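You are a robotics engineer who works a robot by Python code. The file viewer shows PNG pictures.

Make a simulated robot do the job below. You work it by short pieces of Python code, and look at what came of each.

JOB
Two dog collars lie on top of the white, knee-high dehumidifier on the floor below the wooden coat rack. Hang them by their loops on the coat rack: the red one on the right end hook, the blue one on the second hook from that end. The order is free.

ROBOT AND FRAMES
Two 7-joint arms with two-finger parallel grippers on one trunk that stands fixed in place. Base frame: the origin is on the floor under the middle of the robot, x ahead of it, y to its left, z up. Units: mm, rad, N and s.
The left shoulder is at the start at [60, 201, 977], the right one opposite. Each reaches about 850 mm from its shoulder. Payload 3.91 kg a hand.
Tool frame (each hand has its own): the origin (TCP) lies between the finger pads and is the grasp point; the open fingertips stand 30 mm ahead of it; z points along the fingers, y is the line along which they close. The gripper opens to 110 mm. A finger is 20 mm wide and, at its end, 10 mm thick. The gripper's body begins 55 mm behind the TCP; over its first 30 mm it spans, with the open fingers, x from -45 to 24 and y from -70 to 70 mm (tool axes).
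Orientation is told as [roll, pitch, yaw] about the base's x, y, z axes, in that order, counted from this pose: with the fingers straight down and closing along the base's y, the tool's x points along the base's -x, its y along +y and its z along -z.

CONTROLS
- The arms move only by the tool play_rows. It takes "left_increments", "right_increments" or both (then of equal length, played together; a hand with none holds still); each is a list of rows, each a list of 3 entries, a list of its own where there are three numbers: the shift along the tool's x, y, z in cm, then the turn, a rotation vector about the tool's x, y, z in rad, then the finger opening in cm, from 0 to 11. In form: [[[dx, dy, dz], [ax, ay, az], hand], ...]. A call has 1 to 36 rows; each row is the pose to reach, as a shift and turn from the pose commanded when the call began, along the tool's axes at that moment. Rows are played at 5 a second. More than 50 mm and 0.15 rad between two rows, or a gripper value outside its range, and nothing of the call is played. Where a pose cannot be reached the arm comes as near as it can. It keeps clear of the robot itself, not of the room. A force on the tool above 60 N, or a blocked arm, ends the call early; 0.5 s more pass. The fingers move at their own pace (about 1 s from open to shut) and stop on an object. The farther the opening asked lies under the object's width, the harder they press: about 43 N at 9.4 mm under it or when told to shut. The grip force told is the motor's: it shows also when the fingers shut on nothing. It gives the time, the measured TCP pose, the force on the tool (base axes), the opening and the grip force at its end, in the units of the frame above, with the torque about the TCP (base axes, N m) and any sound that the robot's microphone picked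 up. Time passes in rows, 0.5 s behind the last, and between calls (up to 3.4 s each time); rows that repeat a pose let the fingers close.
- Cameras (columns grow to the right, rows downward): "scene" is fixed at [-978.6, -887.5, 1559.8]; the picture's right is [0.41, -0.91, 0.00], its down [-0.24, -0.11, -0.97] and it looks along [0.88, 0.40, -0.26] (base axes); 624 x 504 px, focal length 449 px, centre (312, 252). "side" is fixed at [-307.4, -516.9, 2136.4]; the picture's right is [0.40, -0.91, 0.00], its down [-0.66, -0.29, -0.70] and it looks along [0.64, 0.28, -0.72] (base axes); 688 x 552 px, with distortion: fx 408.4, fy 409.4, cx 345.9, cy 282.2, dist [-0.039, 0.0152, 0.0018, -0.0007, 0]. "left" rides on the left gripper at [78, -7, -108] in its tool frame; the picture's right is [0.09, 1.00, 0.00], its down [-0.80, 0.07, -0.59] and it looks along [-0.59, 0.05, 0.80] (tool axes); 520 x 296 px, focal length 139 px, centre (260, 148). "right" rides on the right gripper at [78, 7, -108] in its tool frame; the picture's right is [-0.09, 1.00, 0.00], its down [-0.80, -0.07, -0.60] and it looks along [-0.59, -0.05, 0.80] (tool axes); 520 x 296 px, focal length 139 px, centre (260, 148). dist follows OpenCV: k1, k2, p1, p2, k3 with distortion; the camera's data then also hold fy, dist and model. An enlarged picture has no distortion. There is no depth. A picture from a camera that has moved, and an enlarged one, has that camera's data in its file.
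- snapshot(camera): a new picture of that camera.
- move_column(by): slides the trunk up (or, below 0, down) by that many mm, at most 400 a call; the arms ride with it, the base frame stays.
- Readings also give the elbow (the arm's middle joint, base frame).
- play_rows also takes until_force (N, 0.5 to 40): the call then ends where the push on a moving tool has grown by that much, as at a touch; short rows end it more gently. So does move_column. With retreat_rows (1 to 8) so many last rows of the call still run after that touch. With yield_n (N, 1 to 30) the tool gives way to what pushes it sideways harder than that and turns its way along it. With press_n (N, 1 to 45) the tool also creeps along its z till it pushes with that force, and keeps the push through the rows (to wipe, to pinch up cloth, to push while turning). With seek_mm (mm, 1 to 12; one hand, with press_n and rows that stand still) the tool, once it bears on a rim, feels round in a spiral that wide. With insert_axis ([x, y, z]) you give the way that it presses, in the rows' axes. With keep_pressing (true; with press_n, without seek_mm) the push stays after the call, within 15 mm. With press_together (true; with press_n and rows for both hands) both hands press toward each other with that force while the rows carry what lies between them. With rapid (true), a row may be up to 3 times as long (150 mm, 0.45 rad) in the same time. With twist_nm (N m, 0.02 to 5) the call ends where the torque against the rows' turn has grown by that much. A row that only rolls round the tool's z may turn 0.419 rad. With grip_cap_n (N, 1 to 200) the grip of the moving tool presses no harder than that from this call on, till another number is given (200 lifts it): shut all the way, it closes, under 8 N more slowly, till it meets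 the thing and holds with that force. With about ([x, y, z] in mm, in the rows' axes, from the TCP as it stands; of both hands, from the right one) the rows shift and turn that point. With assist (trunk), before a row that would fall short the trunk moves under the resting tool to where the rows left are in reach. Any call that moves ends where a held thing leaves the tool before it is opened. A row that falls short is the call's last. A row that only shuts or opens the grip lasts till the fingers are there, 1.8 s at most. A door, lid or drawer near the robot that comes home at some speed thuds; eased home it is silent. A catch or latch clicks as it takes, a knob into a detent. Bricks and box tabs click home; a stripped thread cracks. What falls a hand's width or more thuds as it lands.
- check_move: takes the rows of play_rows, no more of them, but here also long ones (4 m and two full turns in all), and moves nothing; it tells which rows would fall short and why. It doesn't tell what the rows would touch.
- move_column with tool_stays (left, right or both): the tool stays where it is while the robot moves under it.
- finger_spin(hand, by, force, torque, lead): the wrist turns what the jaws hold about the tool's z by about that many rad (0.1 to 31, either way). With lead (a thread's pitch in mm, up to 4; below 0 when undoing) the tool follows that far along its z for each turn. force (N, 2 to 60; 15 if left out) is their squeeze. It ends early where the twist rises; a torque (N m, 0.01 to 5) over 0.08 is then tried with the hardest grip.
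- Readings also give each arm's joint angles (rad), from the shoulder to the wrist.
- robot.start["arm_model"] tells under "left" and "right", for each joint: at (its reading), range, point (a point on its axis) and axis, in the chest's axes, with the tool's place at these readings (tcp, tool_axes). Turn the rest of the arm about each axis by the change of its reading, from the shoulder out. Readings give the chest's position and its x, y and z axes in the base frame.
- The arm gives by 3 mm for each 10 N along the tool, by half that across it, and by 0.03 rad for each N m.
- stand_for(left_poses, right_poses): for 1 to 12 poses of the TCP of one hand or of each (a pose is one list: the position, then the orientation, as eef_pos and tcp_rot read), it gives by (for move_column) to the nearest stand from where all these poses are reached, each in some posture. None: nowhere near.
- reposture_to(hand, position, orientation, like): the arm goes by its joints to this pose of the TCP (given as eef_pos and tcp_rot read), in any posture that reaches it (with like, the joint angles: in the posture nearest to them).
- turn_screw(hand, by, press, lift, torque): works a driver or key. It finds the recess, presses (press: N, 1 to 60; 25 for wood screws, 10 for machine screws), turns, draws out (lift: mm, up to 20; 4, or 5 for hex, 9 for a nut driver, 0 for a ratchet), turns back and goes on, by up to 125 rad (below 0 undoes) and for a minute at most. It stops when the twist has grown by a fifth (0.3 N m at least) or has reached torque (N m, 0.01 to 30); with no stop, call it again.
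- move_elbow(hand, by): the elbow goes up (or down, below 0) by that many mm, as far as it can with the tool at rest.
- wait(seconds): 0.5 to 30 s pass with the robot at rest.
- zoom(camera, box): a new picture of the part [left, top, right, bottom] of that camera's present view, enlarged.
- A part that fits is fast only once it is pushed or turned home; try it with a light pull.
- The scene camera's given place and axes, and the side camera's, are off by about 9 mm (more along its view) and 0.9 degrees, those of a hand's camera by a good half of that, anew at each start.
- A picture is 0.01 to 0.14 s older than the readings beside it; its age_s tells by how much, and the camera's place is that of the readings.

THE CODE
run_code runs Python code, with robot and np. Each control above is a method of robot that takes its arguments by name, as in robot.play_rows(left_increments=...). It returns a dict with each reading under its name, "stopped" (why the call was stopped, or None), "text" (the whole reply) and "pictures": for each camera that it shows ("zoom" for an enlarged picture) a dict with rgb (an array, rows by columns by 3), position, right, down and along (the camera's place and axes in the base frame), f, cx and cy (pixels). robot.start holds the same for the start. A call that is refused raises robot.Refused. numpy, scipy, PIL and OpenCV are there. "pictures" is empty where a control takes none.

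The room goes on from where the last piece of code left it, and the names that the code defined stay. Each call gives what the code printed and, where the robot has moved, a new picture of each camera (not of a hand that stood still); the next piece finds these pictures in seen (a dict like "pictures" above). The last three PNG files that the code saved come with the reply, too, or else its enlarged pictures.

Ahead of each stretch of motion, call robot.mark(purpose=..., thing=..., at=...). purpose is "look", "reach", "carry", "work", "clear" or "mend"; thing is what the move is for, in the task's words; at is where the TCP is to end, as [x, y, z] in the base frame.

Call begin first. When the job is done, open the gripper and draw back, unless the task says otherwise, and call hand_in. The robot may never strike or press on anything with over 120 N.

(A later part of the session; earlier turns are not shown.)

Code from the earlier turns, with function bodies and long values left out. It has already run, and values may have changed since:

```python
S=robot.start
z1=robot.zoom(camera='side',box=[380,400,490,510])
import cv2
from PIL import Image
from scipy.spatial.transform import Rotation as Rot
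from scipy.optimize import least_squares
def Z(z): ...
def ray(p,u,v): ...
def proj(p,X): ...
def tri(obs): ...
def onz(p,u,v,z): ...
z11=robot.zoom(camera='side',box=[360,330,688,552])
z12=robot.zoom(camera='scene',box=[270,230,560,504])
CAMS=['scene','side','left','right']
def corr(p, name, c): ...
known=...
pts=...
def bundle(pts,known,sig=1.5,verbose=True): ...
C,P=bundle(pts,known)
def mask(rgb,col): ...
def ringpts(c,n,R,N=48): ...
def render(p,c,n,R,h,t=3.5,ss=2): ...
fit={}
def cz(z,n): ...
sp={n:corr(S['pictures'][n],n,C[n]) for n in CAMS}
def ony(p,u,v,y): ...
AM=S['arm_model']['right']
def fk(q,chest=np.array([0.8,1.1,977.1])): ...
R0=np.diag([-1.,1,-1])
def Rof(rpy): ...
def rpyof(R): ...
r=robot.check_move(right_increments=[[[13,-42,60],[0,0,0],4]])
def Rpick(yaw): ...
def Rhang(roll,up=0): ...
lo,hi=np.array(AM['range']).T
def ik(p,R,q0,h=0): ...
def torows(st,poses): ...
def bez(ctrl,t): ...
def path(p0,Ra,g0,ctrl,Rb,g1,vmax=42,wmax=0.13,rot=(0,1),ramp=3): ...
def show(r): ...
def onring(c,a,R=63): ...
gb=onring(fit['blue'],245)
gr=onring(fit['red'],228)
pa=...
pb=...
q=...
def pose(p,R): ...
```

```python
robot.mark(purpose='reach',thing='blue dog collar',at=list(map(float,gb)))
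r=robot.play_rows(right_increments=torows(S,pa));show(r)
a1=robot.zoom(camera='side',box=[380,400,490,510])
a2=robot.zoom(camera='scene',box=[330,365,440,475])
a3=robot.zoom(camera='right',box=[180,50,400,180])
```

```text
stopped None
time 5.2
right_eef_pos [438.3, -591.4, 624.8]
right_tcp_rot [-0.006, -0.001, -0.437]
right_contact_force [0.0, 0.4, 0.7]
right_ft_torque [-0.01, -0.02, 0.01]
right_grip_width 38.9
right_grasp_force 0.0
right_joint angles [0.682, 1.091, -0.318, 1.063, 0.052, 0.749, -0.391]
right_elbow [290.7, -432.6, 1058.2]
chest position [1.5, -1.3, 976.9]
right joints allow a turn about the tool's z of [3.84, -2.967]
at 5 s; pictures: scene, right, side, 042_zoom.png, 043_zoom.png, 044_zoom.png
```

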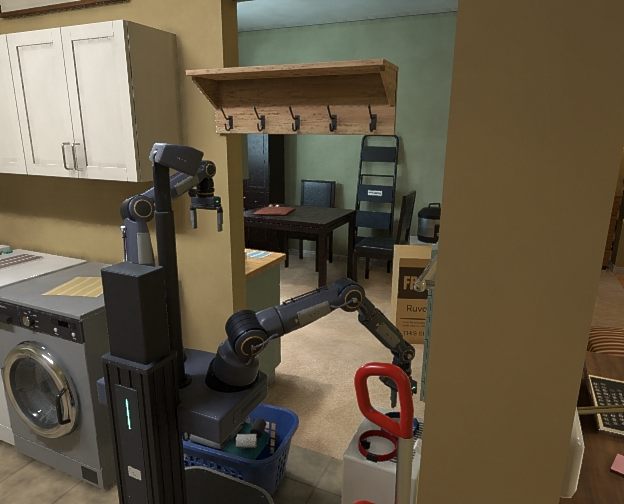

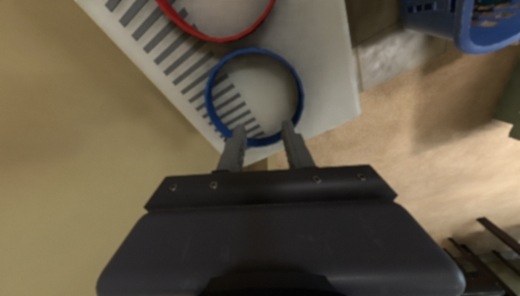

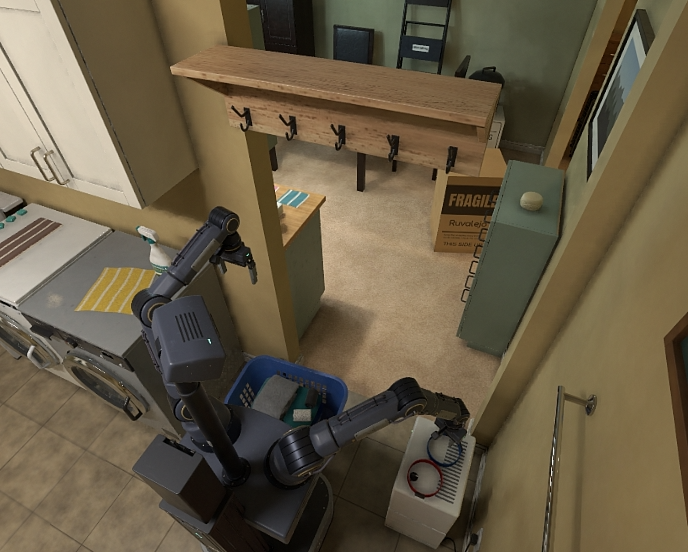

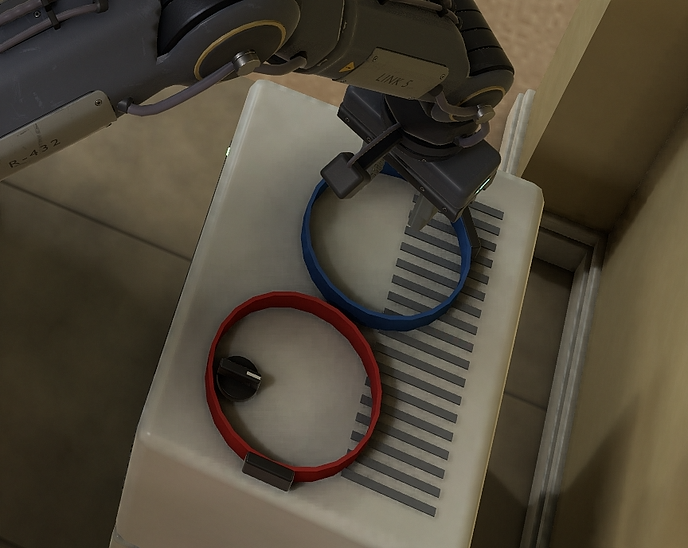

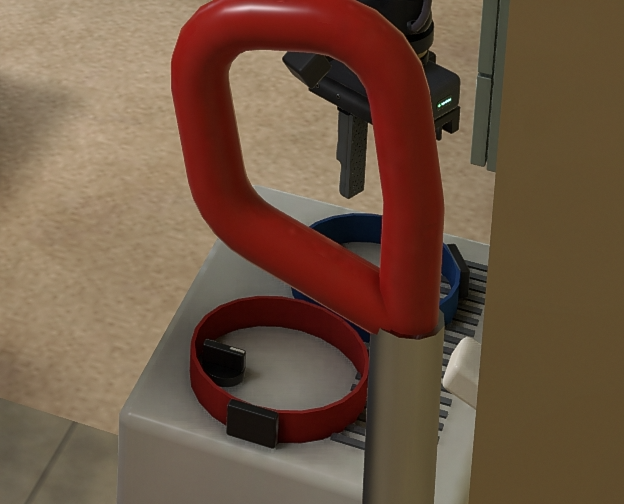

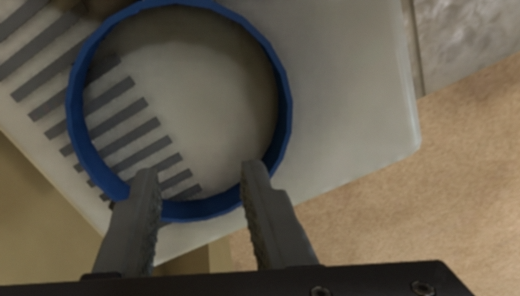

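```python
a3=robot.zoom(camera='right',box=[130,0,390,160])
a4=robot.zoom(camera='side',box=[380,400,490,510])
print('changed px',(mask(Z(a1)['rgb'],'blue')^mask(Z(a4)['rgb'],'blue')).sum(),mask(Z(a4)['rgb'],'blue').sum())
def fitring(views,col,x0,ws=None,n0=np.array([0,0,1.]),tilt=False,fixRh=False):
    ms=[mask(v['rgb'],col).astype(float) for v in views]
    ws=ws or [1]*len(views)
    x=np.r_[np.array(x0,float),0,0]
    e1=np.cross(n0,[0,1,0.]);e1/=np.linalg.norm(e1);e2=np.cross(n0,e1)
    nn=lambda x:n0+(e1*x[5]+e2*x[6])/57.3
    idx=[0,1,2]+([] if fixRh else [3,4])+([5,6] if tilt else [])
    for bl in(10,2):
        def f(y):
            xx=x.copy();xx[idx]=y
            return np.concatenate([cv2.GaussianBlur((render(v,xx[:3],nn(xx),xx[3],xx[4])-m)*w,(0,0),bl)[::2,::2].ravel() for v,m,w in zip(views,ms,ws)])
        J=lambda y:np.array([(f(y+e*.5)-f(y-e*.5)) for e in np.eye(len(idx))]).T
        s=least_squares(f,x[idx],J,max_nfev=25);x[idx]=s.x
    print(col,x,'cost',s.cost);return x,nn(x)/np.linalg.norm(nn(x))
def overlay(v,L,name):
    im=v['rgb'].copy()
    for x,n in L:
        for s in(-1,1): cv2.polylines(im,[proj(v,ringpts(x[:3]+n*s*x[4]/2,n,x[3])).astype(np.int32)],True,(0,255,0),1)
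    Image.fromarray(im).save(name)
vs=[cz(a4,'side'),cz(a3,'right')]
w0=np.ones((548,688));w0[:225]=0
w1=np.ones((296,520));w1[220:]=0;w1[:,400:]=0
xb,nb=fitring(vs,'blue',[415,-595,540,63,22],[w0,w1])
xr,nr=fitring(vs,'red',fit['red'])
for v,n in zip(vs+[cz(a2,'scene')],'abc'): overlay(v,[(xb,nb),(xr,nr)],n+'.png')
print('buckle',tri([(cz(a1,'side'),472,232),(cz(a2,'scene'),459,254)]),onz(cz(a1,'side'),477,252,552))
Rm=Rof(r['right_tcp_rot']);print(proj(cz(a2,'scene'),np.array(r['right_eef_pos'])+Rm@[10,19.5,30]))
```

```text
changed px 40 3928
blue [ 424.358 -595.301  540.813   63.214   19.658    0.       0.   ] cost 11.234041969387398
red [ 290.916 -557.657  540.505   62.979   20.45     0.       0.   ] cost 68.15142535971117
buckle (array([ 448.17 , -654.516,  562.896]), array([0.247, 0.247])) [ 439.398 -662.759  552.   ]
[[350.97  198.422]]
at 5 s; pictures: a.png, b.png, c.png
```

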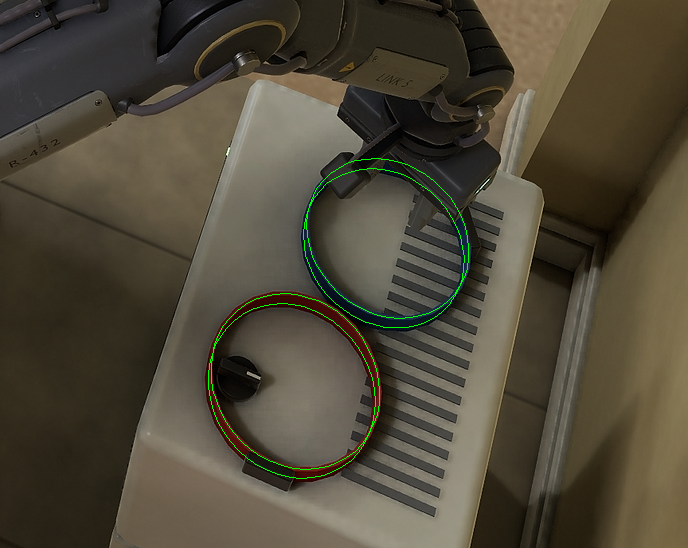

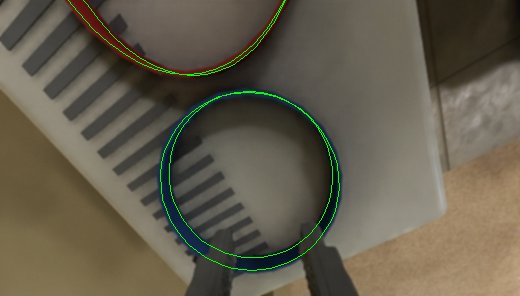

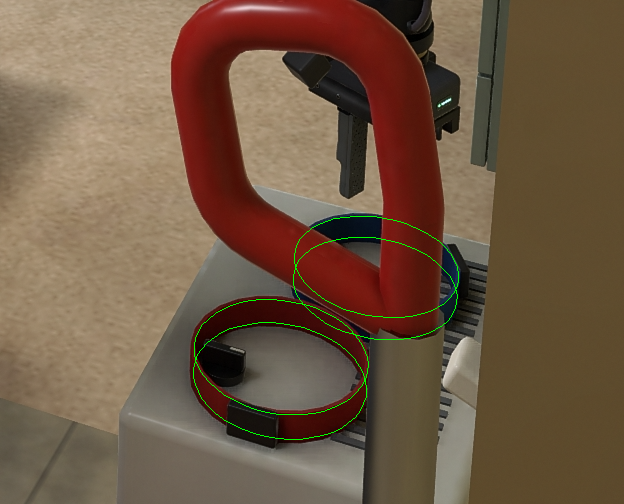

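```python
gb=onring(xb,245)
ps=path(r['right_eef_pos'],Rof(r['right_tcp_rot']),4,[gb+[0,0,62],gb+[0,0,50],gb],Rpick(-25),4,vmax=22,ramp=2)
rows=torows(r,ps);t=robot.check_move(right_increments=rows)['text'];print(t,[p.round() for p,_,_ in ps])
assert t.startswith('every row')
robot.mark(purpose='reach',thing='blue dog collar',at=list(map(float,gb)))
r=robot.play_rows(right_increments=rows);show(r)
a1=robot.zoom(camera='side',box=[380,400,490,510])
a3=robot.zoom(camera='right',box=[170,30,430,190])
overlay(cz(a3,'right'),[(xb,nb),(xr,nr)],'a.png');overlay(cz(a1,'side'),[(xb,nb),(xr,nr)],'b.png')
```

```text
every row is in reach [array([ 435., -597.,  625.]), array([ 427., -608.,  625.]), array([ 417., -624.,  623.]), array([ 406., -640.,  618.]), array([ 399., -650.,  603.]), array([ 398., -652.,  584.]), array([ 398., -652.,  571.]), array([ 398., -652.,  564.])]
stopped None
time 7.2
right_eef_pos [397.4, -653.5, 564.1]
right_tcp_rot [0.004, 0.0, -0.439]
right_contact_force [0.4, 0.2, 0.4]
right_ft_torque [0.02, -0.03, -0.01]
right_grip_width 38.9
right_grasp_force 0.1
right_joint angles [0.876, 1.265, -0.267, 0.798, 0.066, 0.808, -0.524]
right_elbow [264.1, -471.3, 986.8]
chest position [1.4, -1.5, 976.9]
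right joints allow a turn about the tool's z of [3.84, -2.793]
at 7 s; pictures: scene, right, side, a.png, b.png
```

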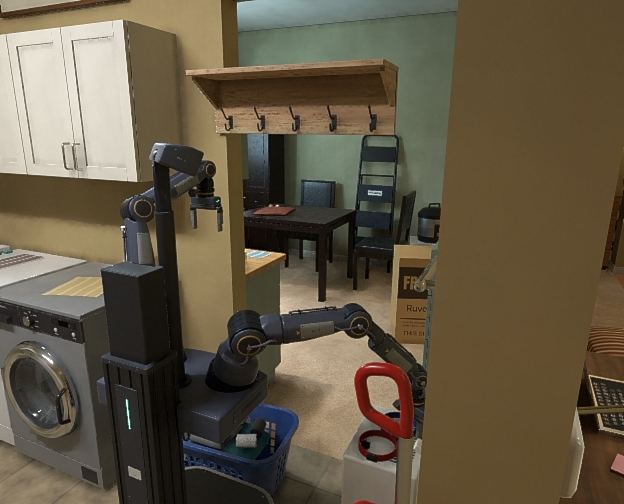

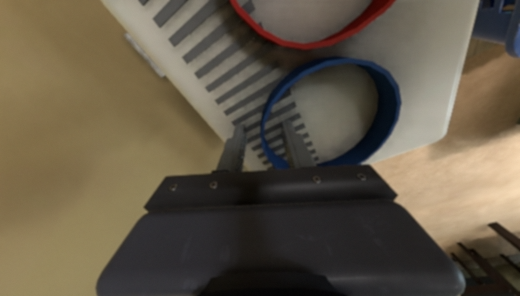

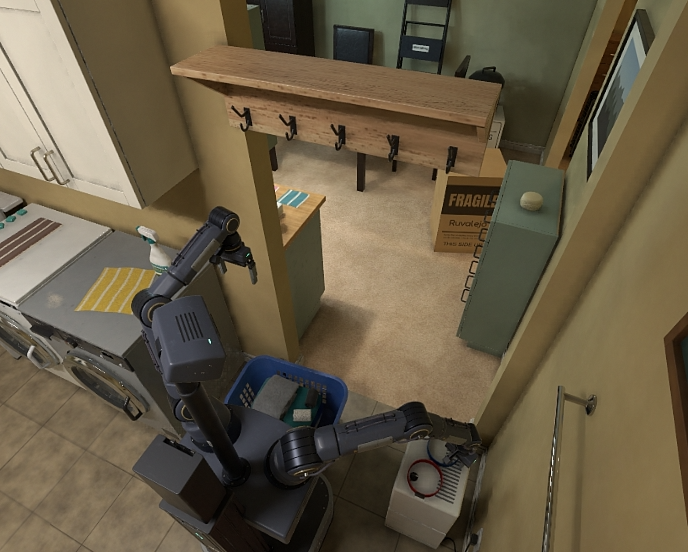

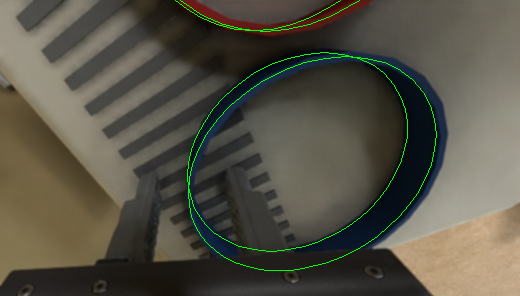

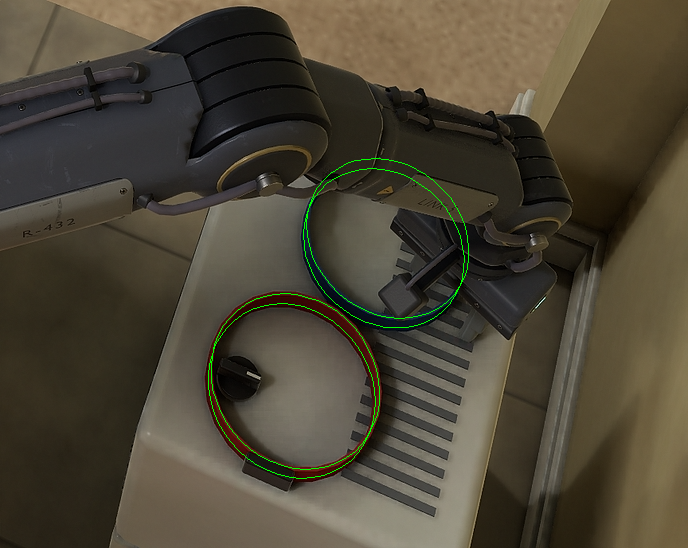

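```python
r=robot.play_rows(right_increments=[[[0,0,0],[0,0,0],0]]);show(r)
assert r['stopped'] is None
robot.mark(purpose='carry',thing='blue dog collar',at=[673.,-211.,1491.])
r=robot.move_column(by=130);show(r)
a3=robot.zoom(camera='right',box=[170,30,430,190])
a2=robot.zoom(camera='scene',box=[330,345,440,455])
a1=robot.zoom(camera='side',box=[380,400,490,510])
```

```text
stopped None
time 8.2
right_eef_pos [396.1, -652.6, 565.2]
right_tcp_rot [0.004, 0.002, -0.439]
right_contact_force [0.7, -0.4, 0.4]
right_ft_torque [0.0, 0.04, 0.02]
right_grip_width 2.3
right_grasp_force 43.2
right_joint angles [0.874, 1.264, -0.267, 0.799, 0.066, 0.808, -0.522]
right_elbow [266.2, -468.9, 988.3]
chest position [1.4, -1.4, 976.9]
left_mean force [-0.04, -0.17, -0.25]
right_mean force [0.12, 0.18, 0.3]
right joints allow a turn about the tool's z of [3.84, -2.793]
stopped None
time 10.3
right_eef_pos [396.2, -653.0, 693.3]
right_tcp_rot [0.002, 0.003, -0.436]
right_contact_force [0.7, -0.4, 1.0]
right_ft_torque [-0.01, -0.01, 0.01]
right_grip_width 1.2
right_grasp_force 43.2
right_joint angles [0.866, 1.267, -0.291, 0.799, 0.096, 0.81, -0.536]
right_elbow [267.6, -469.7, 1116.7]
chest position [2.6, -2.3, 1105.5]
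at 10 s; pictures: scene, right, left, side, 055_zoom.png, 056_zoom.png, 057_zoom.png
```

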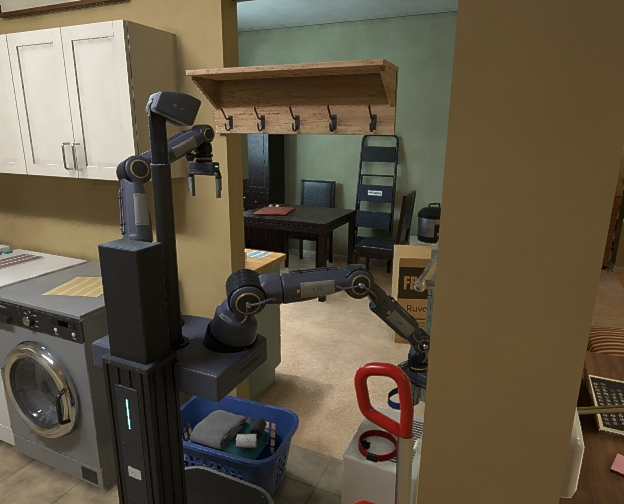

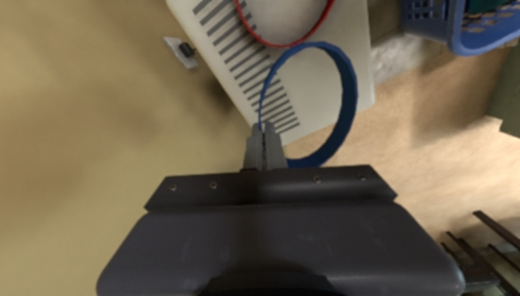

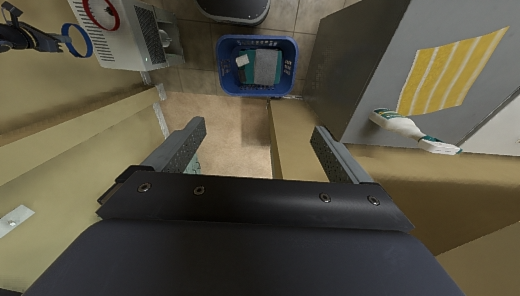

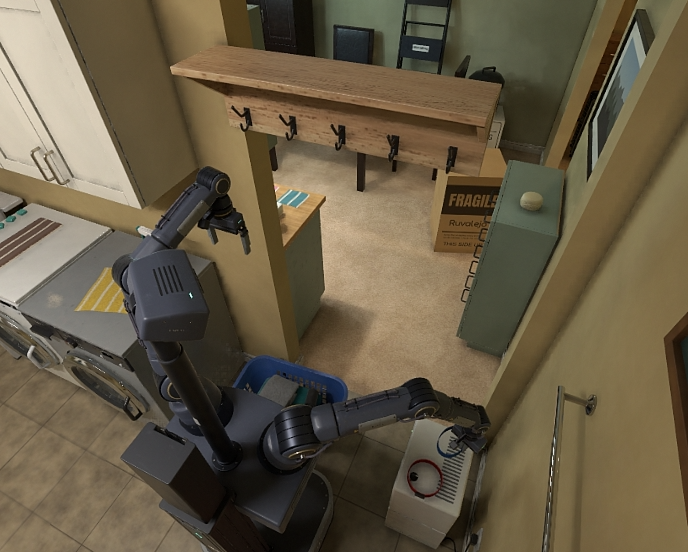

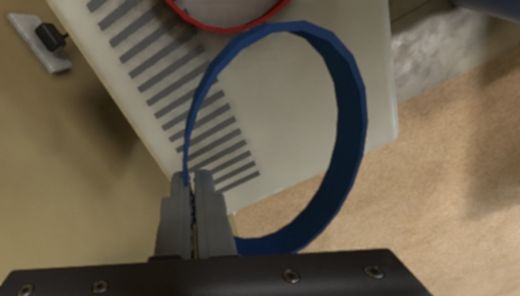

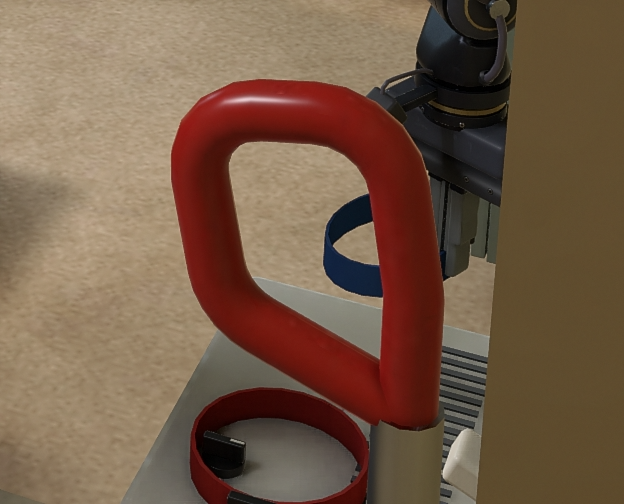

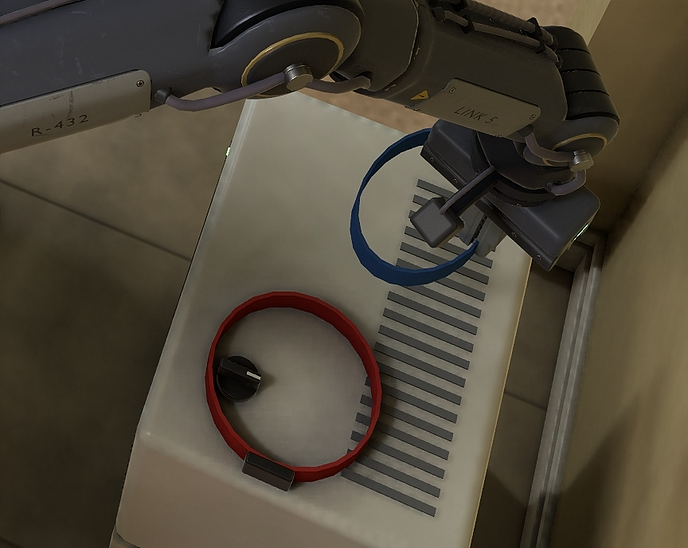

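```python
a4=robot.zoom(camera='left',box=[20,5,130,75])
def loop(x,s,k,N=48):
    # tool frame: centre x[0:3], semi-axes x[3],x[4], tilts x[5],x[6] (deg), shear x[7], egg x[8]
    t=np.linspace(0,2*np.pi,N+1)
    Q=np.c_[(x[3]+k)*np.cos(t)+x[7]*np.sin(t),(x[4]+k)*np.sin(t)+x[7]*np.cos(t)-x[8]*np.cos(2*t),np.full(N+1,s)]
    return Rot.from_rotvec(np.radians([x[5],x[6],0])).apply(Q)+x[:3]
def toW(st,Q): return np.array(st['right_eef_pos'])+Q@Rof(st['right_tcp_rot']).T
def rend2(p,st,x,ss=2):
    H,W=p['rgb'].shape[:2];im=np.zeros((H*ss,W*ss),np.uint8)
    L=[proj(p,toW(st,loop(x,s*10,k*1.75))) for s in(-1,1) for k in(-1,1)]
    for i in range(len(L[0])-1):
        q=np.array([l[j] for l in L for j in(i,i+1)])
        cv2.fillConvexPoly(im,cv2.convexHull(((q*ss-0.5)*16).astype(np.int32)),255,shift=4)
    return cv2.resize(im,(W,H),interpolation=cv2.INTER_AREA)/255.
def fitloop(views,st,col,x0):
    ms=[mask(v['rgb'],col) if col=='red' else (v['rgb'][...,2].astype(float)>1.55*v['rgb'][...,0]+6) for v in views]
    x=np.array(x0,float)
    for bl in(8,2):
        ws=[]
        for v,m in zip(views,ms):
            near=cv2.dilate((rend2(v,st,x)>0).astype(np.uint8),np.ones((bl*7+1,)*2))>0
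            ws.append(near&(cv2.dilate((m&near).astype(np.uint8),np.ones((bl*5+1,)*2))>0))
        f=lambda y:np.concatenate([cv2.GaussianBlur((rend2(v,st,y)-m)*w,(0,0),bl)[::2,::2].ravel() for v,m,w in zip(views,ms,ws)]+[[(y[3]+y[4]-126)*.5]])
        J=lambda y:np.array([(f(y+e*.5)-f(y-e*.5)) for e in np.eye(9)]).T
        s=least_squares(f,x,J,max_nfev=20);x=s.x
    print(x,s.cost);return x
def overlay2(v,st,x,name,marks=()):
    im=v['rgb'].copy()
    for s in(-10,10): cv2.polylines(im,[proj(v,toW(st,loop(x,s,0))).astype(np.int32)],True,(0,255,0),1)
    for m in marks: cv2.drawMarker(im,tuple(proj(v,m)[0].astype(int).tolist()),(255,255,0),cv2.MARKER_CROSS,7)
    Image.fromarray(im).save(name)
vs=[cz(a3,'right'),cz(a4,'left'),cz(a1,'side'),cz(a2,'scene')]
xl=fitloop(vs,r,'blue',[0,54,28,70,55,0,0,0,0])
for v,n in zip(vs,'abc'): overlay2(v,r,xl,n+'.png')
print('far side',loop(xl,0,0)[12],'grip',loop(xl,0,0)[36])
```

```text
[ 8.42  41.952 24.818 65.351 44.145 -2.406  0.655  1.127  0.474] 225.4231720859152
far side [ 9.536 86.531 22.932] grip [ 7.303 -1.681 26.664]
at 10 s; pictures: a.png, b.png, c.png
```

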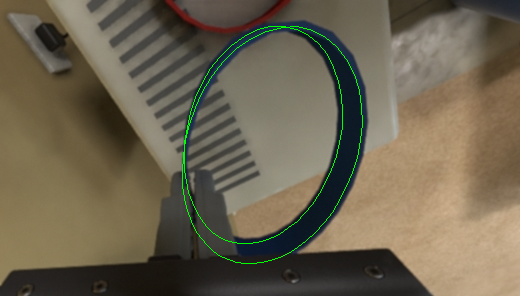

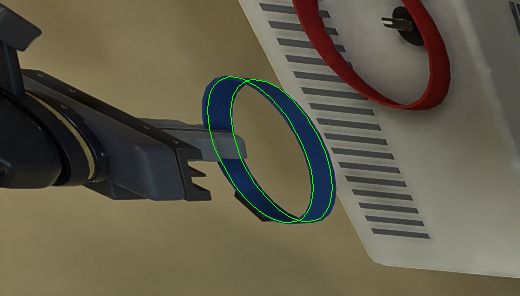

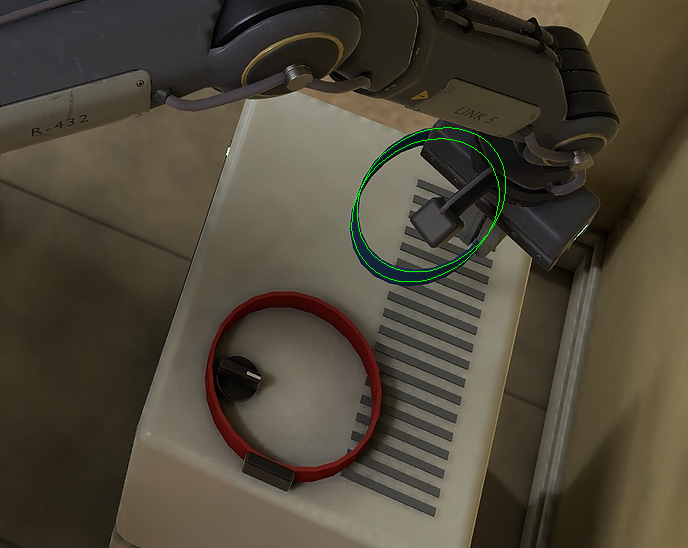

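```python
def sim(st,ps,every=2):
    q=np.array(st['right_joint angles']);h=st['chest position'][2]-977.1;mx=np.zeros(7)
    for i,(p,R,g) in enumerate(ps):
        q2,e,pp=ik(p,R,q,h);mx=np.maximum(mx,abs(q2-q));q=q2
        if i%every==0 or i==len(ps)-1: print(p.round(),'top',(p+R@[0,100,35]).round(),q.round(2),round(e,1),pp[3].round())
    print('n',len(ps),'max dq',mx.round(2));return q
p0=np.array(r['right_eef_pos']);Ra=Rof(r['right_tcp_rot'])
pb=path(p0,Ra,0,[p0+[120,60,150],[620,-400,1150],[540,-230,1500],[585,-215,1575]],Rhang(-90),0,rot=(0.1,1.0))
sim(r,pb)
print(robot.check_move(right_increments=torows(r,pb))['text'])
```

```text
[ 402. -650.  701.] top [ 444. -559.  666.] [ 0.85  1.27 -0.3   0.79  0.09  0.83 -0.52] 0.0 [ 271. -463. 1118.]
[ 429. -632.  740.] top [ 472. -542.  705.] [ 0.77  1.19 -0.32  0.85  0.08  0.86 -0.46] 0.0 [ 284. -449. 1151.]
[ 465. -600.  806.] top [ 511. -509.  774.] [ 0.66  1.05 -0.32  0.96  0.09  0.9  -0.39] 0.0 [ 290. -427. 1204.]
[ 494. -564.  873.] top [ 547. -475.  851.] [ 0.59  0.89 -0.29  1.07  0.14  0.92 -0.32] 0.0 [ 278. -411. 1256.]
[ 517. -527.  942.] top [ 578. -441.  933.] [ 0.53  0.73 -0.25  1.18  0.21  0.92 -0.24] 0.0 [ 254. -394. 1302.]
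[ 534. -489. 1012.] top [ 603. -409. 1019.] [ 0.48  0.58 -0.21  1.28  0.3   0.9  -0.16] 0.0 [ 223. -378. 1342.]
[ 548. -451. 1082.] top [ 621. -378. 1107.] [ 0.43  0.43 -0.16  1.37  0.39  0.85 -0.07] 0.0 [ 187. -361. 1374.]
[ 557. -413. 1154.] top [ 632. -351. 1196.] [ 0.37  0.29 -0.12  1.46  0.48  0.77  0.04] 0.0 [ 149. -344. 1398.]
[ 564. -375. 1225.] top [ 636. -325. 1285.] [ 0.29  0.17 -0.08  1.52  0.54  0.65  0.18] 0.0 [ 112. -330. 1414.]
[ 567. -338. 1298.] top [ 634. -301. 1372.] [ 0.19  0.07 -0.03  1.55  0.5   0.5   0.4 ] 0.0 [  82. -320. 1421.]
[ 569. -302. 1371.] top [ 627. -277. 1456.] [0.08 0.01 0.04 1.53 0.23 0.36 0.81] 0.0 [  63. -317. 1423.]
[ 570. -267. 1444.] top [ 619. -253. 1537.] [-0.04  0.01  0.12  1.44 -0.38  0.33  1.51] 0.1 [  62. -316. 1423.]
[ 572. -234. 1519.] top [ 613. -229. 1617.] [-0.2   0.07  0.15  1.26 -0.85  0.45  2.  ] 0.0 [  83. -311. 1424.]
[ 581. -217. 1566.] top [ 617. -217. 1666.] [-0.29  0.16  0.17  1.07 -0.96  0.56  2.07] 0.0 [ 111. -300. 1425.]
[ 585. -215. 1575.] top [ 620. -215. 1675.] [-0.3   0.19  0.17  1.01 -0.97  0.58  2.07] 0.0 [ 119. -297. 1424.]
n 28 max dq [0.08 0.08 0.04 0.1  0.33 0.08 0.37]
every row is in reach
at 10 s; pictures: scene, side
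```

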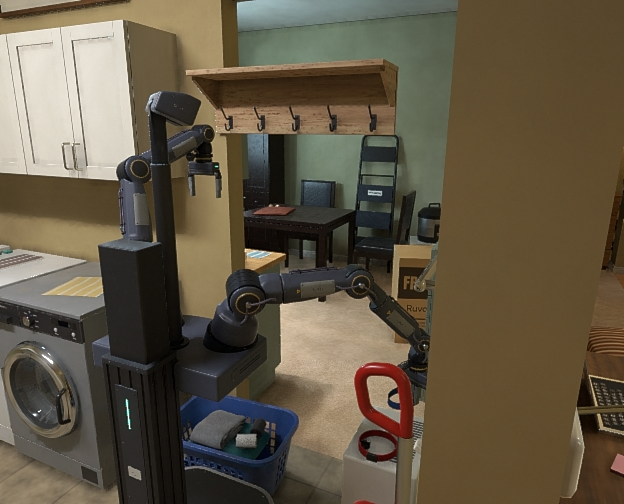

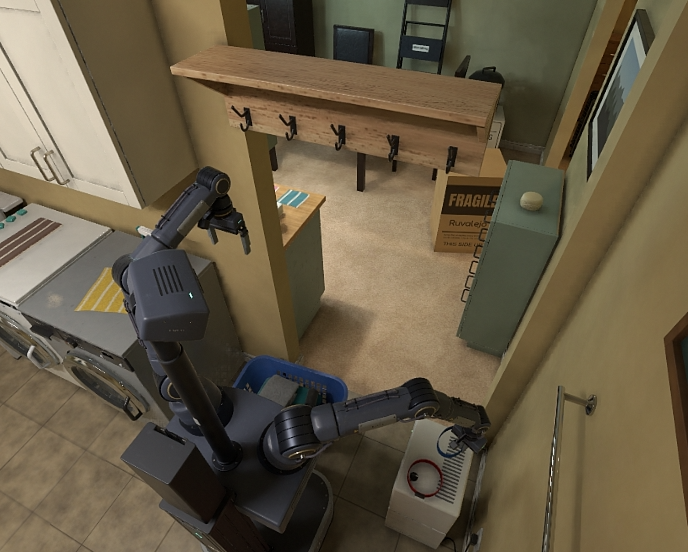

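```python
pb=path(p0,Ra,0,[p0+[120,60,150],[610,-400,1150],[525,-230,1510],[575,-215,1575]],Rhang(-90),0,rot=(0.12,1.0),wmax=0.12)
rows=torows(r,pb);t=robot.check_move(right_increments=rows)['text'];print(len(rows),t)
assert t.startswith('every row')
r=robot.play_rows(right_increments=rows);show(r)
a3=robot.zoom(camera='right',box=[170,30,430,190])
a2=robot.zoom(camera='scene',box=[290,80,390,160])
a1=robot.zoom(camera='side',box=[350,115,460,205])
```

```text
28 every row is in reach
stopped None
time 16.9
right_eef_pos [572.5, -217.3, 1579.2]
right_tcp_rot [1.576, 0.004, -1.572]
right_contact_force [-0.9, 0.4, -0.5]
right_ft_torque [0.01, 0.03, 0.0]
right_grip_width 1.2
right_grasp_force 43.0
right_joint angles [-0.098, 0.154, 0.447, 1.054, -1.07, 0.623, 2.122]
right_elbow [111.8, -309.8, 1422.4]
chest position [2.2, -0.0, 1105.0]
right joints allow a turn about the tool's z of [0.873, -5.061]
at 17 s; pictures: scene, right, side, 064_zoom.png, 065_zoom.png, 066_zoom.png
```

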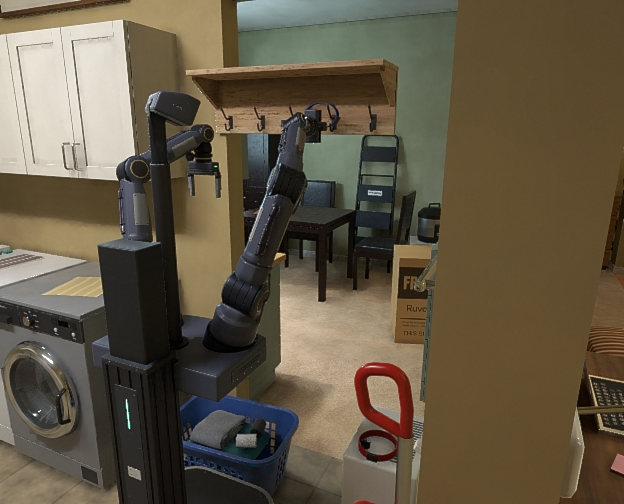

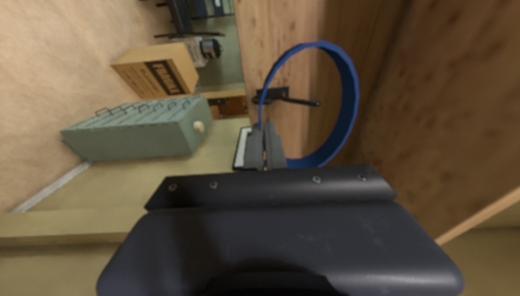

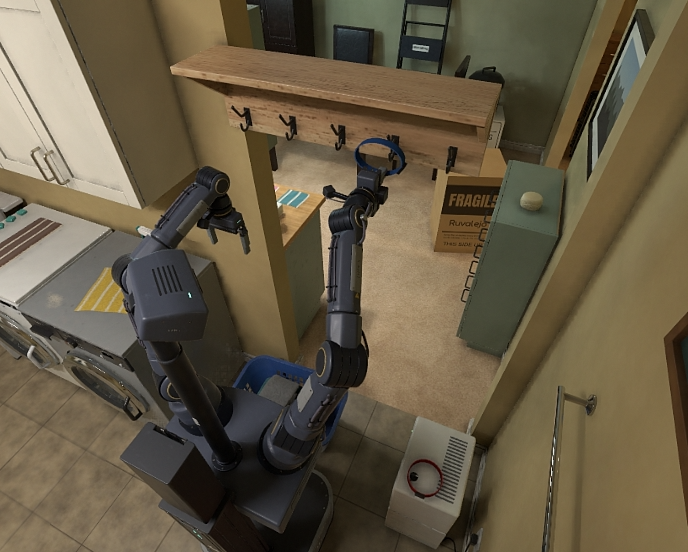

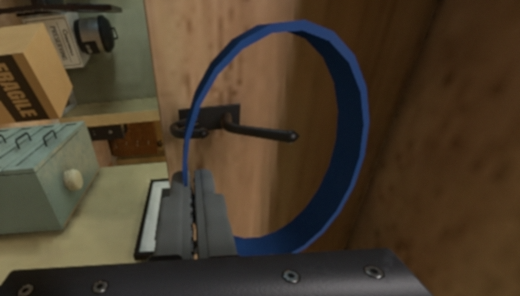

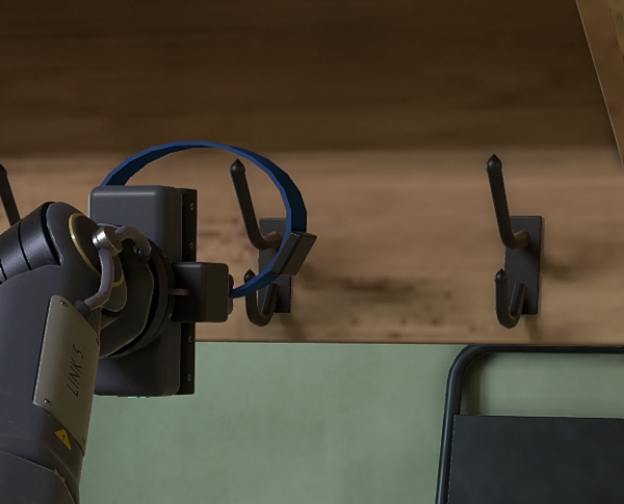

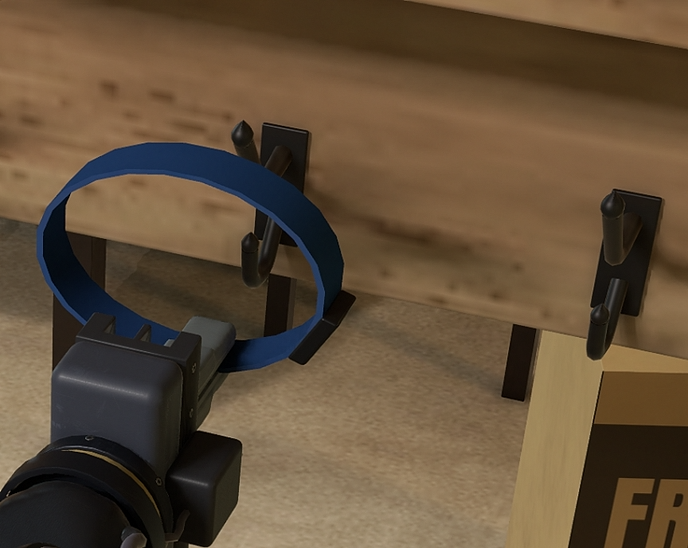

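```python
def fitloop(views,occ,st,col,x0):
    ms=[mask(v['rgb'],col) if col=='red' else (v['rgb'][...,2].astype(float)>1.3*v['rgb'][...,0]+3) for v in views]
    x=np.array(x0,float)
    for bl in(6,2):
        ws=[]
        for v,o in zip(views,occ):
            near=cv2.dilate((rend2(v,st,x)>0).astype(np.uint8),np.ones((bl*8+1,)*2))
            for pg in o: cv2.fillPoly(near,[np.array(pg,np.int32)],0)
            ws.append(near>0)
        f=lambda y:np.concatenate([cv2.GaussianBlur((rend2(v,st,y)-m)*w,(0,0),bl)[::2,::2].ravel() for v,m,w in zip(views,ms,ws)])
        J=lambda y:np.array([(f(y+e*.5)-f(y-e*.5)) for e in np.eye(9)]).T
        s=least_squares(f,x,J,max_nfev=20);x=s.x
    print(x,s.cost);return x
occ_hand=[[(168,170),(216,168),(238,236),(238,254),(520,240),(520,296),(0,296),(0,268),(150,256)]]
vs=[cz(a3,'right'),cz(a1,'side'),cz(a2,'scene')]
xl=fitloop(vs,[occ_hand,[[(88,311),(184,330),(190,313),(238,322),(232,352),(200,440),(40,440)],[(343,288),(358,298),(304,368),(288,358)]],[[(88,184),(198,186),(198,260),(234,262),(234,330),(88,400)],[(292,231),(320,234),(296,278),(272,274)]]],r,'blue',[6,46,26,70,47,0,0,0,0])
mk=[P[k] for k in('h2tip','h2elb','h2low','h2tr','h2br')]
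for v,n in zip(vs,'abc'): overlay2(v,r,xl,n+'.png',mk)
print('top',toW(r,loop(xl,0,0))[12],'bottom',toW(r,loop(xl,0,0))[36])
print('tip',tri([(vs[0],299,137),(vs[1],243,121),(vs[2],237,158)]))
print('low tip',tri([(vs[0],208,134),(vs[1],250,232),(vs[2],250,269)]))
print('elbow',tri([(vs[0],229,127),(vs[2],259,243)]))
print('plate',tri([(vs[0],239,104),(vs[1],264,124),(vs[2],260,218)]))
```

```text
[ 8.699 37.4   17.684 63.373 43.051 -0.78   0.927  1.083  0.374] 351.3828237640016
top [ 589.166 -207.866 1660.147] bottom [ 590.819 -209.681 1574.054]
tip (array([ 643.768, -211.614, 1654.517]), array([2.585, 0.916, 1.739]))
low tip (array([ 667.57 , -211.523, 1591.851]), array([2.777, 0.827, 2.053]))
elbow (array([ 681.244, -211.608, 1609.13 ]), array([3.757, 3.757]))
plate (array([ 707.455, -201.437, 1622.665]), array([2.663, 1.022, 1.739]))
at 17 s; pictures: a.png, b.png, c.png
```

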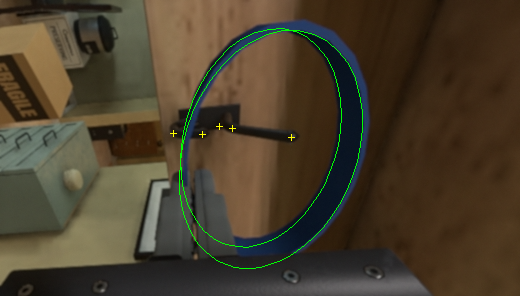

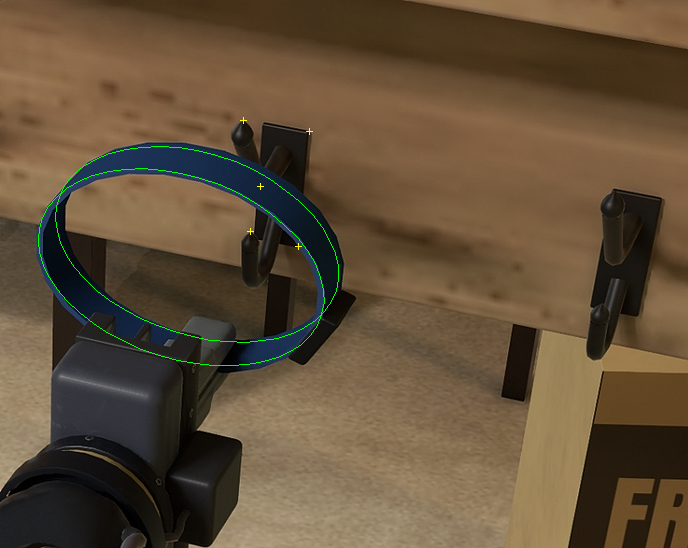

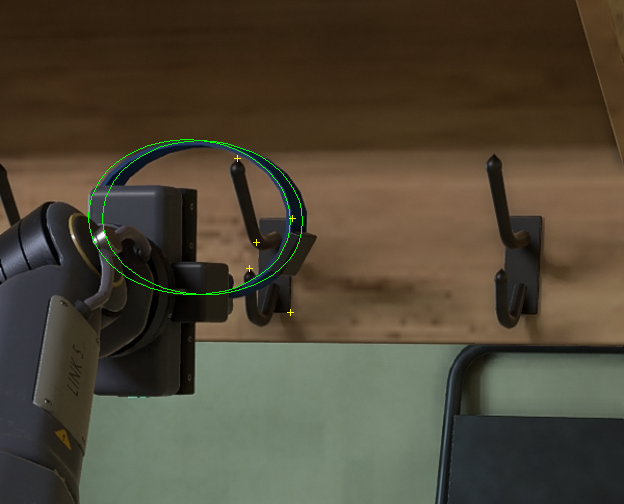

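```python
pts['h2tip'].append(('right',Z(a3),300,137));pts['h2low'].append(('right',Z(a3),209,134))
pts['h2tl']=[('right',Z(a3),240,104),('side',Z(a1),264,124),('scene',Z(a2),260,218)]
known+= [(toW(r,np.array([10,-19.45,30])),[('right',Z(a3),157,171)]),(toW(r,np.array([10,19.45,30])),[('right',Z(a3),227,167)]),
 (toW(r,np.array([10,0,30])),[('right',Z(a3),192,170)]),
 (toW(r,np.array([-10,10.6,30])),[('side',Z(a1),234,322)]),(toW(r,np.array([10,10.6,30])),[('side',Z(a1),192,315)])]
C,P=bundle(pts,known)
vs=[cz(a3,'right'),cz(a1,'side'),cz(a2,'scene')]
occ=[occ_hand,[[(88,311),(184,330),(190,313),(238,322),(232,352),(200,440),(40,440)],[(343,288),(358,298),(304,368),(288,358)]],[[(88,184),(198,186),(198,260),(234,262),(234,330),(88,400)],[(292,231),(320,234),(296,278),(272,274)]]]
xl=fitloop(vs,occ,r,'blue',xl)
xl2=fitloop(vs[1:],occ[1:],r,'blue',xl)
mk=[P[k] for k in('h2tip','h2elb','h2low','h2tr','h2br')]
for v,n in zip(vs,'abc'): overlay2(v,r,xl,n+'.png',mk)
for x in(xl,xl2):print('top',toW(r,loop(x,0,0))[12],'bottom',toW(r,loop(x,0,0))[36])
```

```text
cost 13.598740150304618 max 1.8161907064126506
scene [-1.124  1.196 -4.593] [ 0.004  0.111 -0.449]
side [-5.542 -5.421 -5.422] [-0.145 -0.091  0.464]
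left [-0.064  0.356  2.041] [-0.078  0.085 -0.07 ]
right [-1.946 -0.099  2.796] [-0.118 -0.118 -0.435]
h1tip [ 647.3 -370.8 1656.6] [2.8 1.2 1.4]
h1elb [ 683.5 -370.6 1609.6] [2.7 1.2 1.5]
h1base [ 710.8 -371.7 1612.2] [2.9 1.3 1.5]
h1low [ 671.3 -370.6 1593.4] [2.7 1.2 1.5]
h1lowb [ 684.  -371.4 1563.1] [2.7 1.2 1.5]
h1tr [ 712.3 -382.1 1624.9] [2.9 1.3 1.5]
h1br [ 711.7 -382.8 1568.2] [2.8 1.3 1.5]
h2tip [ 647.7 -210.6 1656.6] [2.  1.  1.2]
h2elb [ 683.9 -209.6 1609. ] [2.8 1.3 1.4]
h2low [ 670.6 -210.7 1593.7] [2.1 0.9 1.1]
h2tr [ 712.7 -221.6 1624.2] [2.9 1.2 1.4]
h2br [ 712.2 -221.9 1567.8] [2.8 1.2 1.4]
board [ 718.4 -450.4 1549.9] [2.8 1.4 1.6]
knob [ 281.4 -532.   551.4] [2.9 2.1 3.7]
led [ 472.2 -461.5  485.4] [3.4 2.5 5. ]
rbuck [ 227.3 -560.5  552.3] [3.1 2.1 3.9]
corner [ 216.1 -467.1  521.6] [2.9 2.1 3.9]
h2tl [ 711.  -200.6 1624.6] [2.4 1.  1.1]
[10.145 38.759 22.461 63.163 43.444 -0.005  0.102  0.265  0.344] 110.48839732843449
[10.86  37.859 23.569 64.022 44.519 -1.683 -1.447 -0.682  0.373] 50.4823674299124
top [ 594.539 -207.247 1661.903] bottom [ 595.    -207.43  1575.015]
top [ 594.314 -207.463 1662.086] bottom [ 597.429 -205.781 1573.108]
at 17 s; pictures: a.png, b.png, c.png
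```

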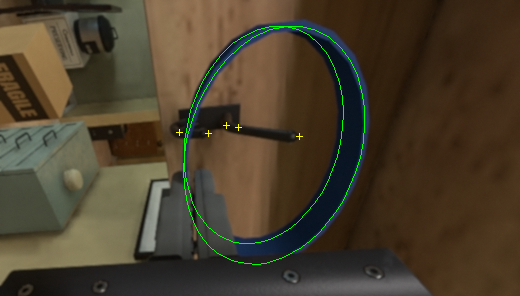

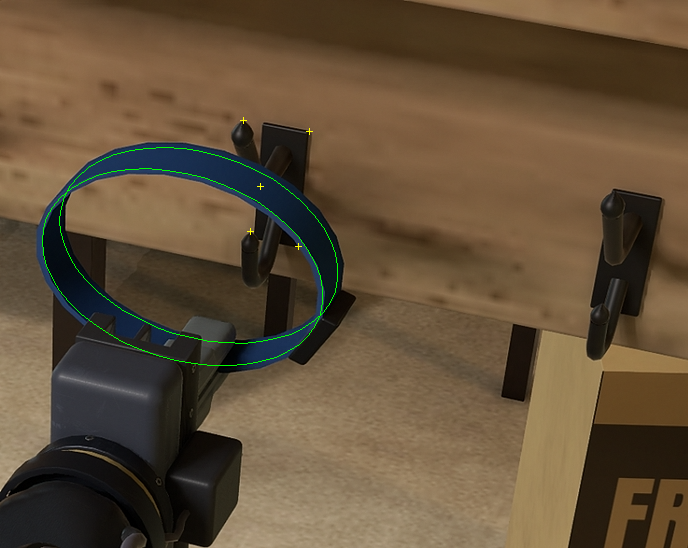

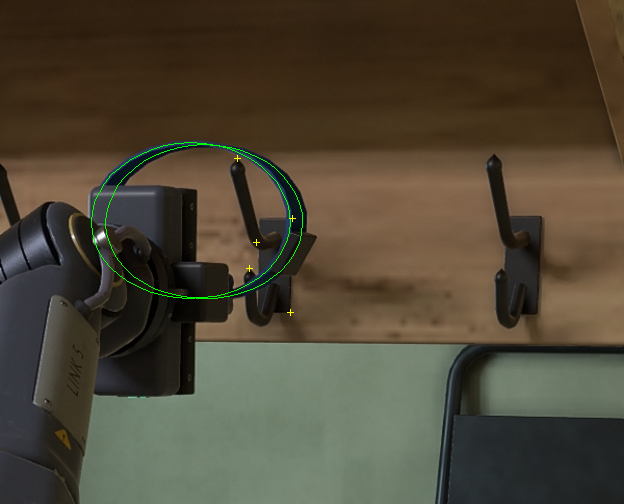

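```python
from scipy.spatial import cKDTree
from scipy import ndimage as ndi
def hookpts(y):
    def seg(a,b,rad): 
        n=int(np.linalg.norm(np.subtract(a,b))/2)+2
        return [(p[0],y,p[1],rad) for p in np.linspace(a,b,n)]
    return np.array([(648,y,1655.6,1),(651,y,1650,5.7)]+seg((651,1650),(684,1609),4.5)+seg((684,1609),(711,1612),4.5)+[(670.6,y,1592.7,1),(671,y,1588,5)]+seg((671,1588),(673,1570),4.3)+seg((673,1570),(684,1563),4.3)+seg((684,1563),(711,1584),4.3))
def body(x):
    B=np.vstack([loop(x,s,k,N=140) for s in(-10,-5,0,5,10) for k in(-1.7,1.7)])
    F=np.array([(a,b*(11 if c>5 else 17),c) for a in(-10,-5,0,5,10) for b in(-1,-.5,0,.5,1) for c in range(-50,31,5)])
    return cKDTree(np.vstack([B,F]))
def clear(T,H,p,R): return (T.query((H[:,:3]-p)@R)[0]-H[:,3]).min()
def toppt(x,roll,off):
    # point of the band's inner face that is to lie over the hook, tool frame
    R=Rhang(roll);Q=loop(x,0,-1.7,N=360);W=Q@R.T;c=R@x[:3]
    i=np.argmin(abs(W[:,1]-c[1]-off)+1e3*(W[:,2]<c[2]));return Q[i]
T=body(xl);H=hookpts(-210.6);sh=np.array([60.7,-201.4,1105.3])
xs=np.arange(620,702,2.);zs=np.arange(1622,1682,2.)
for roll in(-90,-60,-45,-30,-15,0):
  for up in(-12,-6,0,8):
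    best=None
    for off in(-12,-6,0,10):
        R=Rhang(roll,up);tp=toppt(xl,roll,off)
        G=np.array([[[x,-210.6,z] for z in zs] for x in xs])-R@tp
        d=(T.query(((H[None,None,:,:3]-G[:,:,None,:])@R).reshape(-1,3))[0].reshape(len(xs),len(zs),-1)-H[:,3]).min(2)
        m=-1
        for th in np.arange(0,10,.5):
            lab,_=ndi.label(d>th,np.ones((3,3)))
            if lab[-2,3]>0 and lab[-2,3]==lab[0,-1]: m=th
        p=np.array([662,-210.6,1665])-R@tp
        if best is None or m>best[0]: best=(m,off,np.linalg.norm(p-205*R[:,2]-sh).round(),p.round())
    print(roll,up,best)
```

```text
-90 -12 (np.float64(4.0), 10, np.float64(641.0), array([ 623., -231., 1591.]))
-90 -6 (np.float64(0.0), 10, np.float64(624.0), array([ 631., -231., 1587.]))
-90 0 (-1, -12, np.float64(608.0), array([ 640., -208., 1585.]))
-90 8 (-1, -12, np.float64(593.0), array([ 651., -208., 1583.]))
-60 -12 (np.float64(6.0), 0, np.float64(648.0), array([ 625., -238., 1598.]))
-60 -6 (np.float64(2.5), 0, np.float64(630.0), array([ 632., -238., 1594.]))
-60 0 (-1, -12, np.float64(612.0), array([ 639., -226., 1589.]))
-60 8 (-1, -12, np.float64(596.0), array([ 650., -226., 1587.]))
-45 -12 (np.float64(8.5), 0, np.float64(653.0), array([ 626., -245., 1602.]))
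-45 -6 (np.float64(5.0), -6, np.float64(632.0), array([ 632., -239., 1597.]))
-45 0 (np.float64(1.5), -6, np.float64(617.0), array([ 639., -239., 1594.]))
-45 8 (-1, -12, np.float64(599.0), array([ 650., -233., 1591.]))
-30 -12 (np.float64(9.0), -6, np.float64(655.0), array([ 626., -243., 1605.]))
-30 -6 (np.float64(9.0), 0, np.float64(639.0), array([ 633., -250., 1604.]))
-30 0 (np.float64(5.5), 0, np.float64(623.0), array([ 639., -250., 1601.]))
-30 8 (np.float64(1.5), -6, np.float64(603.0), array([ 649., -243., 1596.]))
-15 -12 (np.float64(9.5), -6, np.float64(661.0), array([ 627., -244., 1611.]))
-15 -6 (np.float64(9.5), -6, np.float64(642.0), array([ 633., -244., 1607.]))
-15 0 (np.float64(9.5), -6, np.float64(625.0), array([ 639., -244., 1605.]))
-15 8 (np.float64(7.0), 0, np.float64(609.0), array([ 648., -251., 1603.]))
0 -12 (np.float64(9.5), 0, np.float64(669.0), array([ 629., -249., 1620.]))
0 -6 (np.float64(9.5), -6, np.float64(650.0), array([ 634., -244., 1617.]))
0 0 (np.float64(9.5), -6, np.float64(633.0), array([ 639., -244., 1614.]))
0 8 (np.float64(9.5), -6, np.float64(614.0), array([ 647., -244., 1611.]))
at 17 s; pictures: none, as the robot has not moved
```

```python
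roll=-15;Rh=Rhang(roll,3);tp=toppt(xl,roll,0);print(tp)
p1=np.array([622,-210.6,1668])-Rh@tp
p0=np.array(r['right_eef_pos']);Ra=Rof(r['right_tcp_rot'])
ps=path(p0,Ra,0,[p1],Rh,0,wmax=0.14,ramp=2)
print(p1,len(ps),[round(clear(T,H,p,R),1) for p,R,_ in ps])
rows=torows(r,ps)
t=robot.check_move(right_increments=rows+torows(r,[(np.array([668,-210.6,1667])-Rh@tp,Rh,0),(np.array([698,-210.6,1618])-Rh@tp,Rh,0)]))['text'];print(t)
assert t.startswith('every row')
robot.mark(purpose='carry',thing='blue dog collar',at=list(map(float,np.array([698,-210.6,1616])-Rh@tp)))
r=robot.play_rows(right_increments=rows);show(r)
a3=robot.zoom(camera='right',box=[170,30,430,190])
a2=robot.zoom(camera='scene',box=[290,80,390,160])
a1=robot.zoom(camera='side',box=[350,115,460,205])
vs=[cz(a3,'right'),cz(a1,'side'),cz(a2,'scene')]
for v,n in zip(vs,'abc'): overlay2(v,r,xl,n+'.png',mk)
```

```text
[-46.743  53.903  22.561]
[ 602.563 -250.568 1607.799] 12 [np.float64(40.6), np.float64(38.7), np.float64(36.5), np.float64(34.7), np.float64(32.9), np.float64(31.1), np.float64(29.3), np.float64(27.3), np.float64(25.2), np.float64(22.6), np.float64(20.4), np.float64(19.1)]
every row is in reach
stopped None
time 19.8
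right_eef_pos [603.9, -248.7, 1606.4]
right_tcp_rot [1.771, -1.305, -1.761]
right_contact_force [-0.1, -0.4, -0.9]
right_ft_torque [-0.06, 0.01, 0.02]
right_grip_width 1.2
right_grasp_force 42.8
right_joint angles [-0.002, 0.278, 0.567, 0.817, -1.0, 0.628, 0.609]
right_elbow [151.6, -313.2, 1412.5]
chest position [2.4, -0.0, 1105.0]
right joints allow a turn about the tool's z of [2.443, -3.665]
at 20 s; pictures: scene, right, side, a.png, b.png, c.png
```

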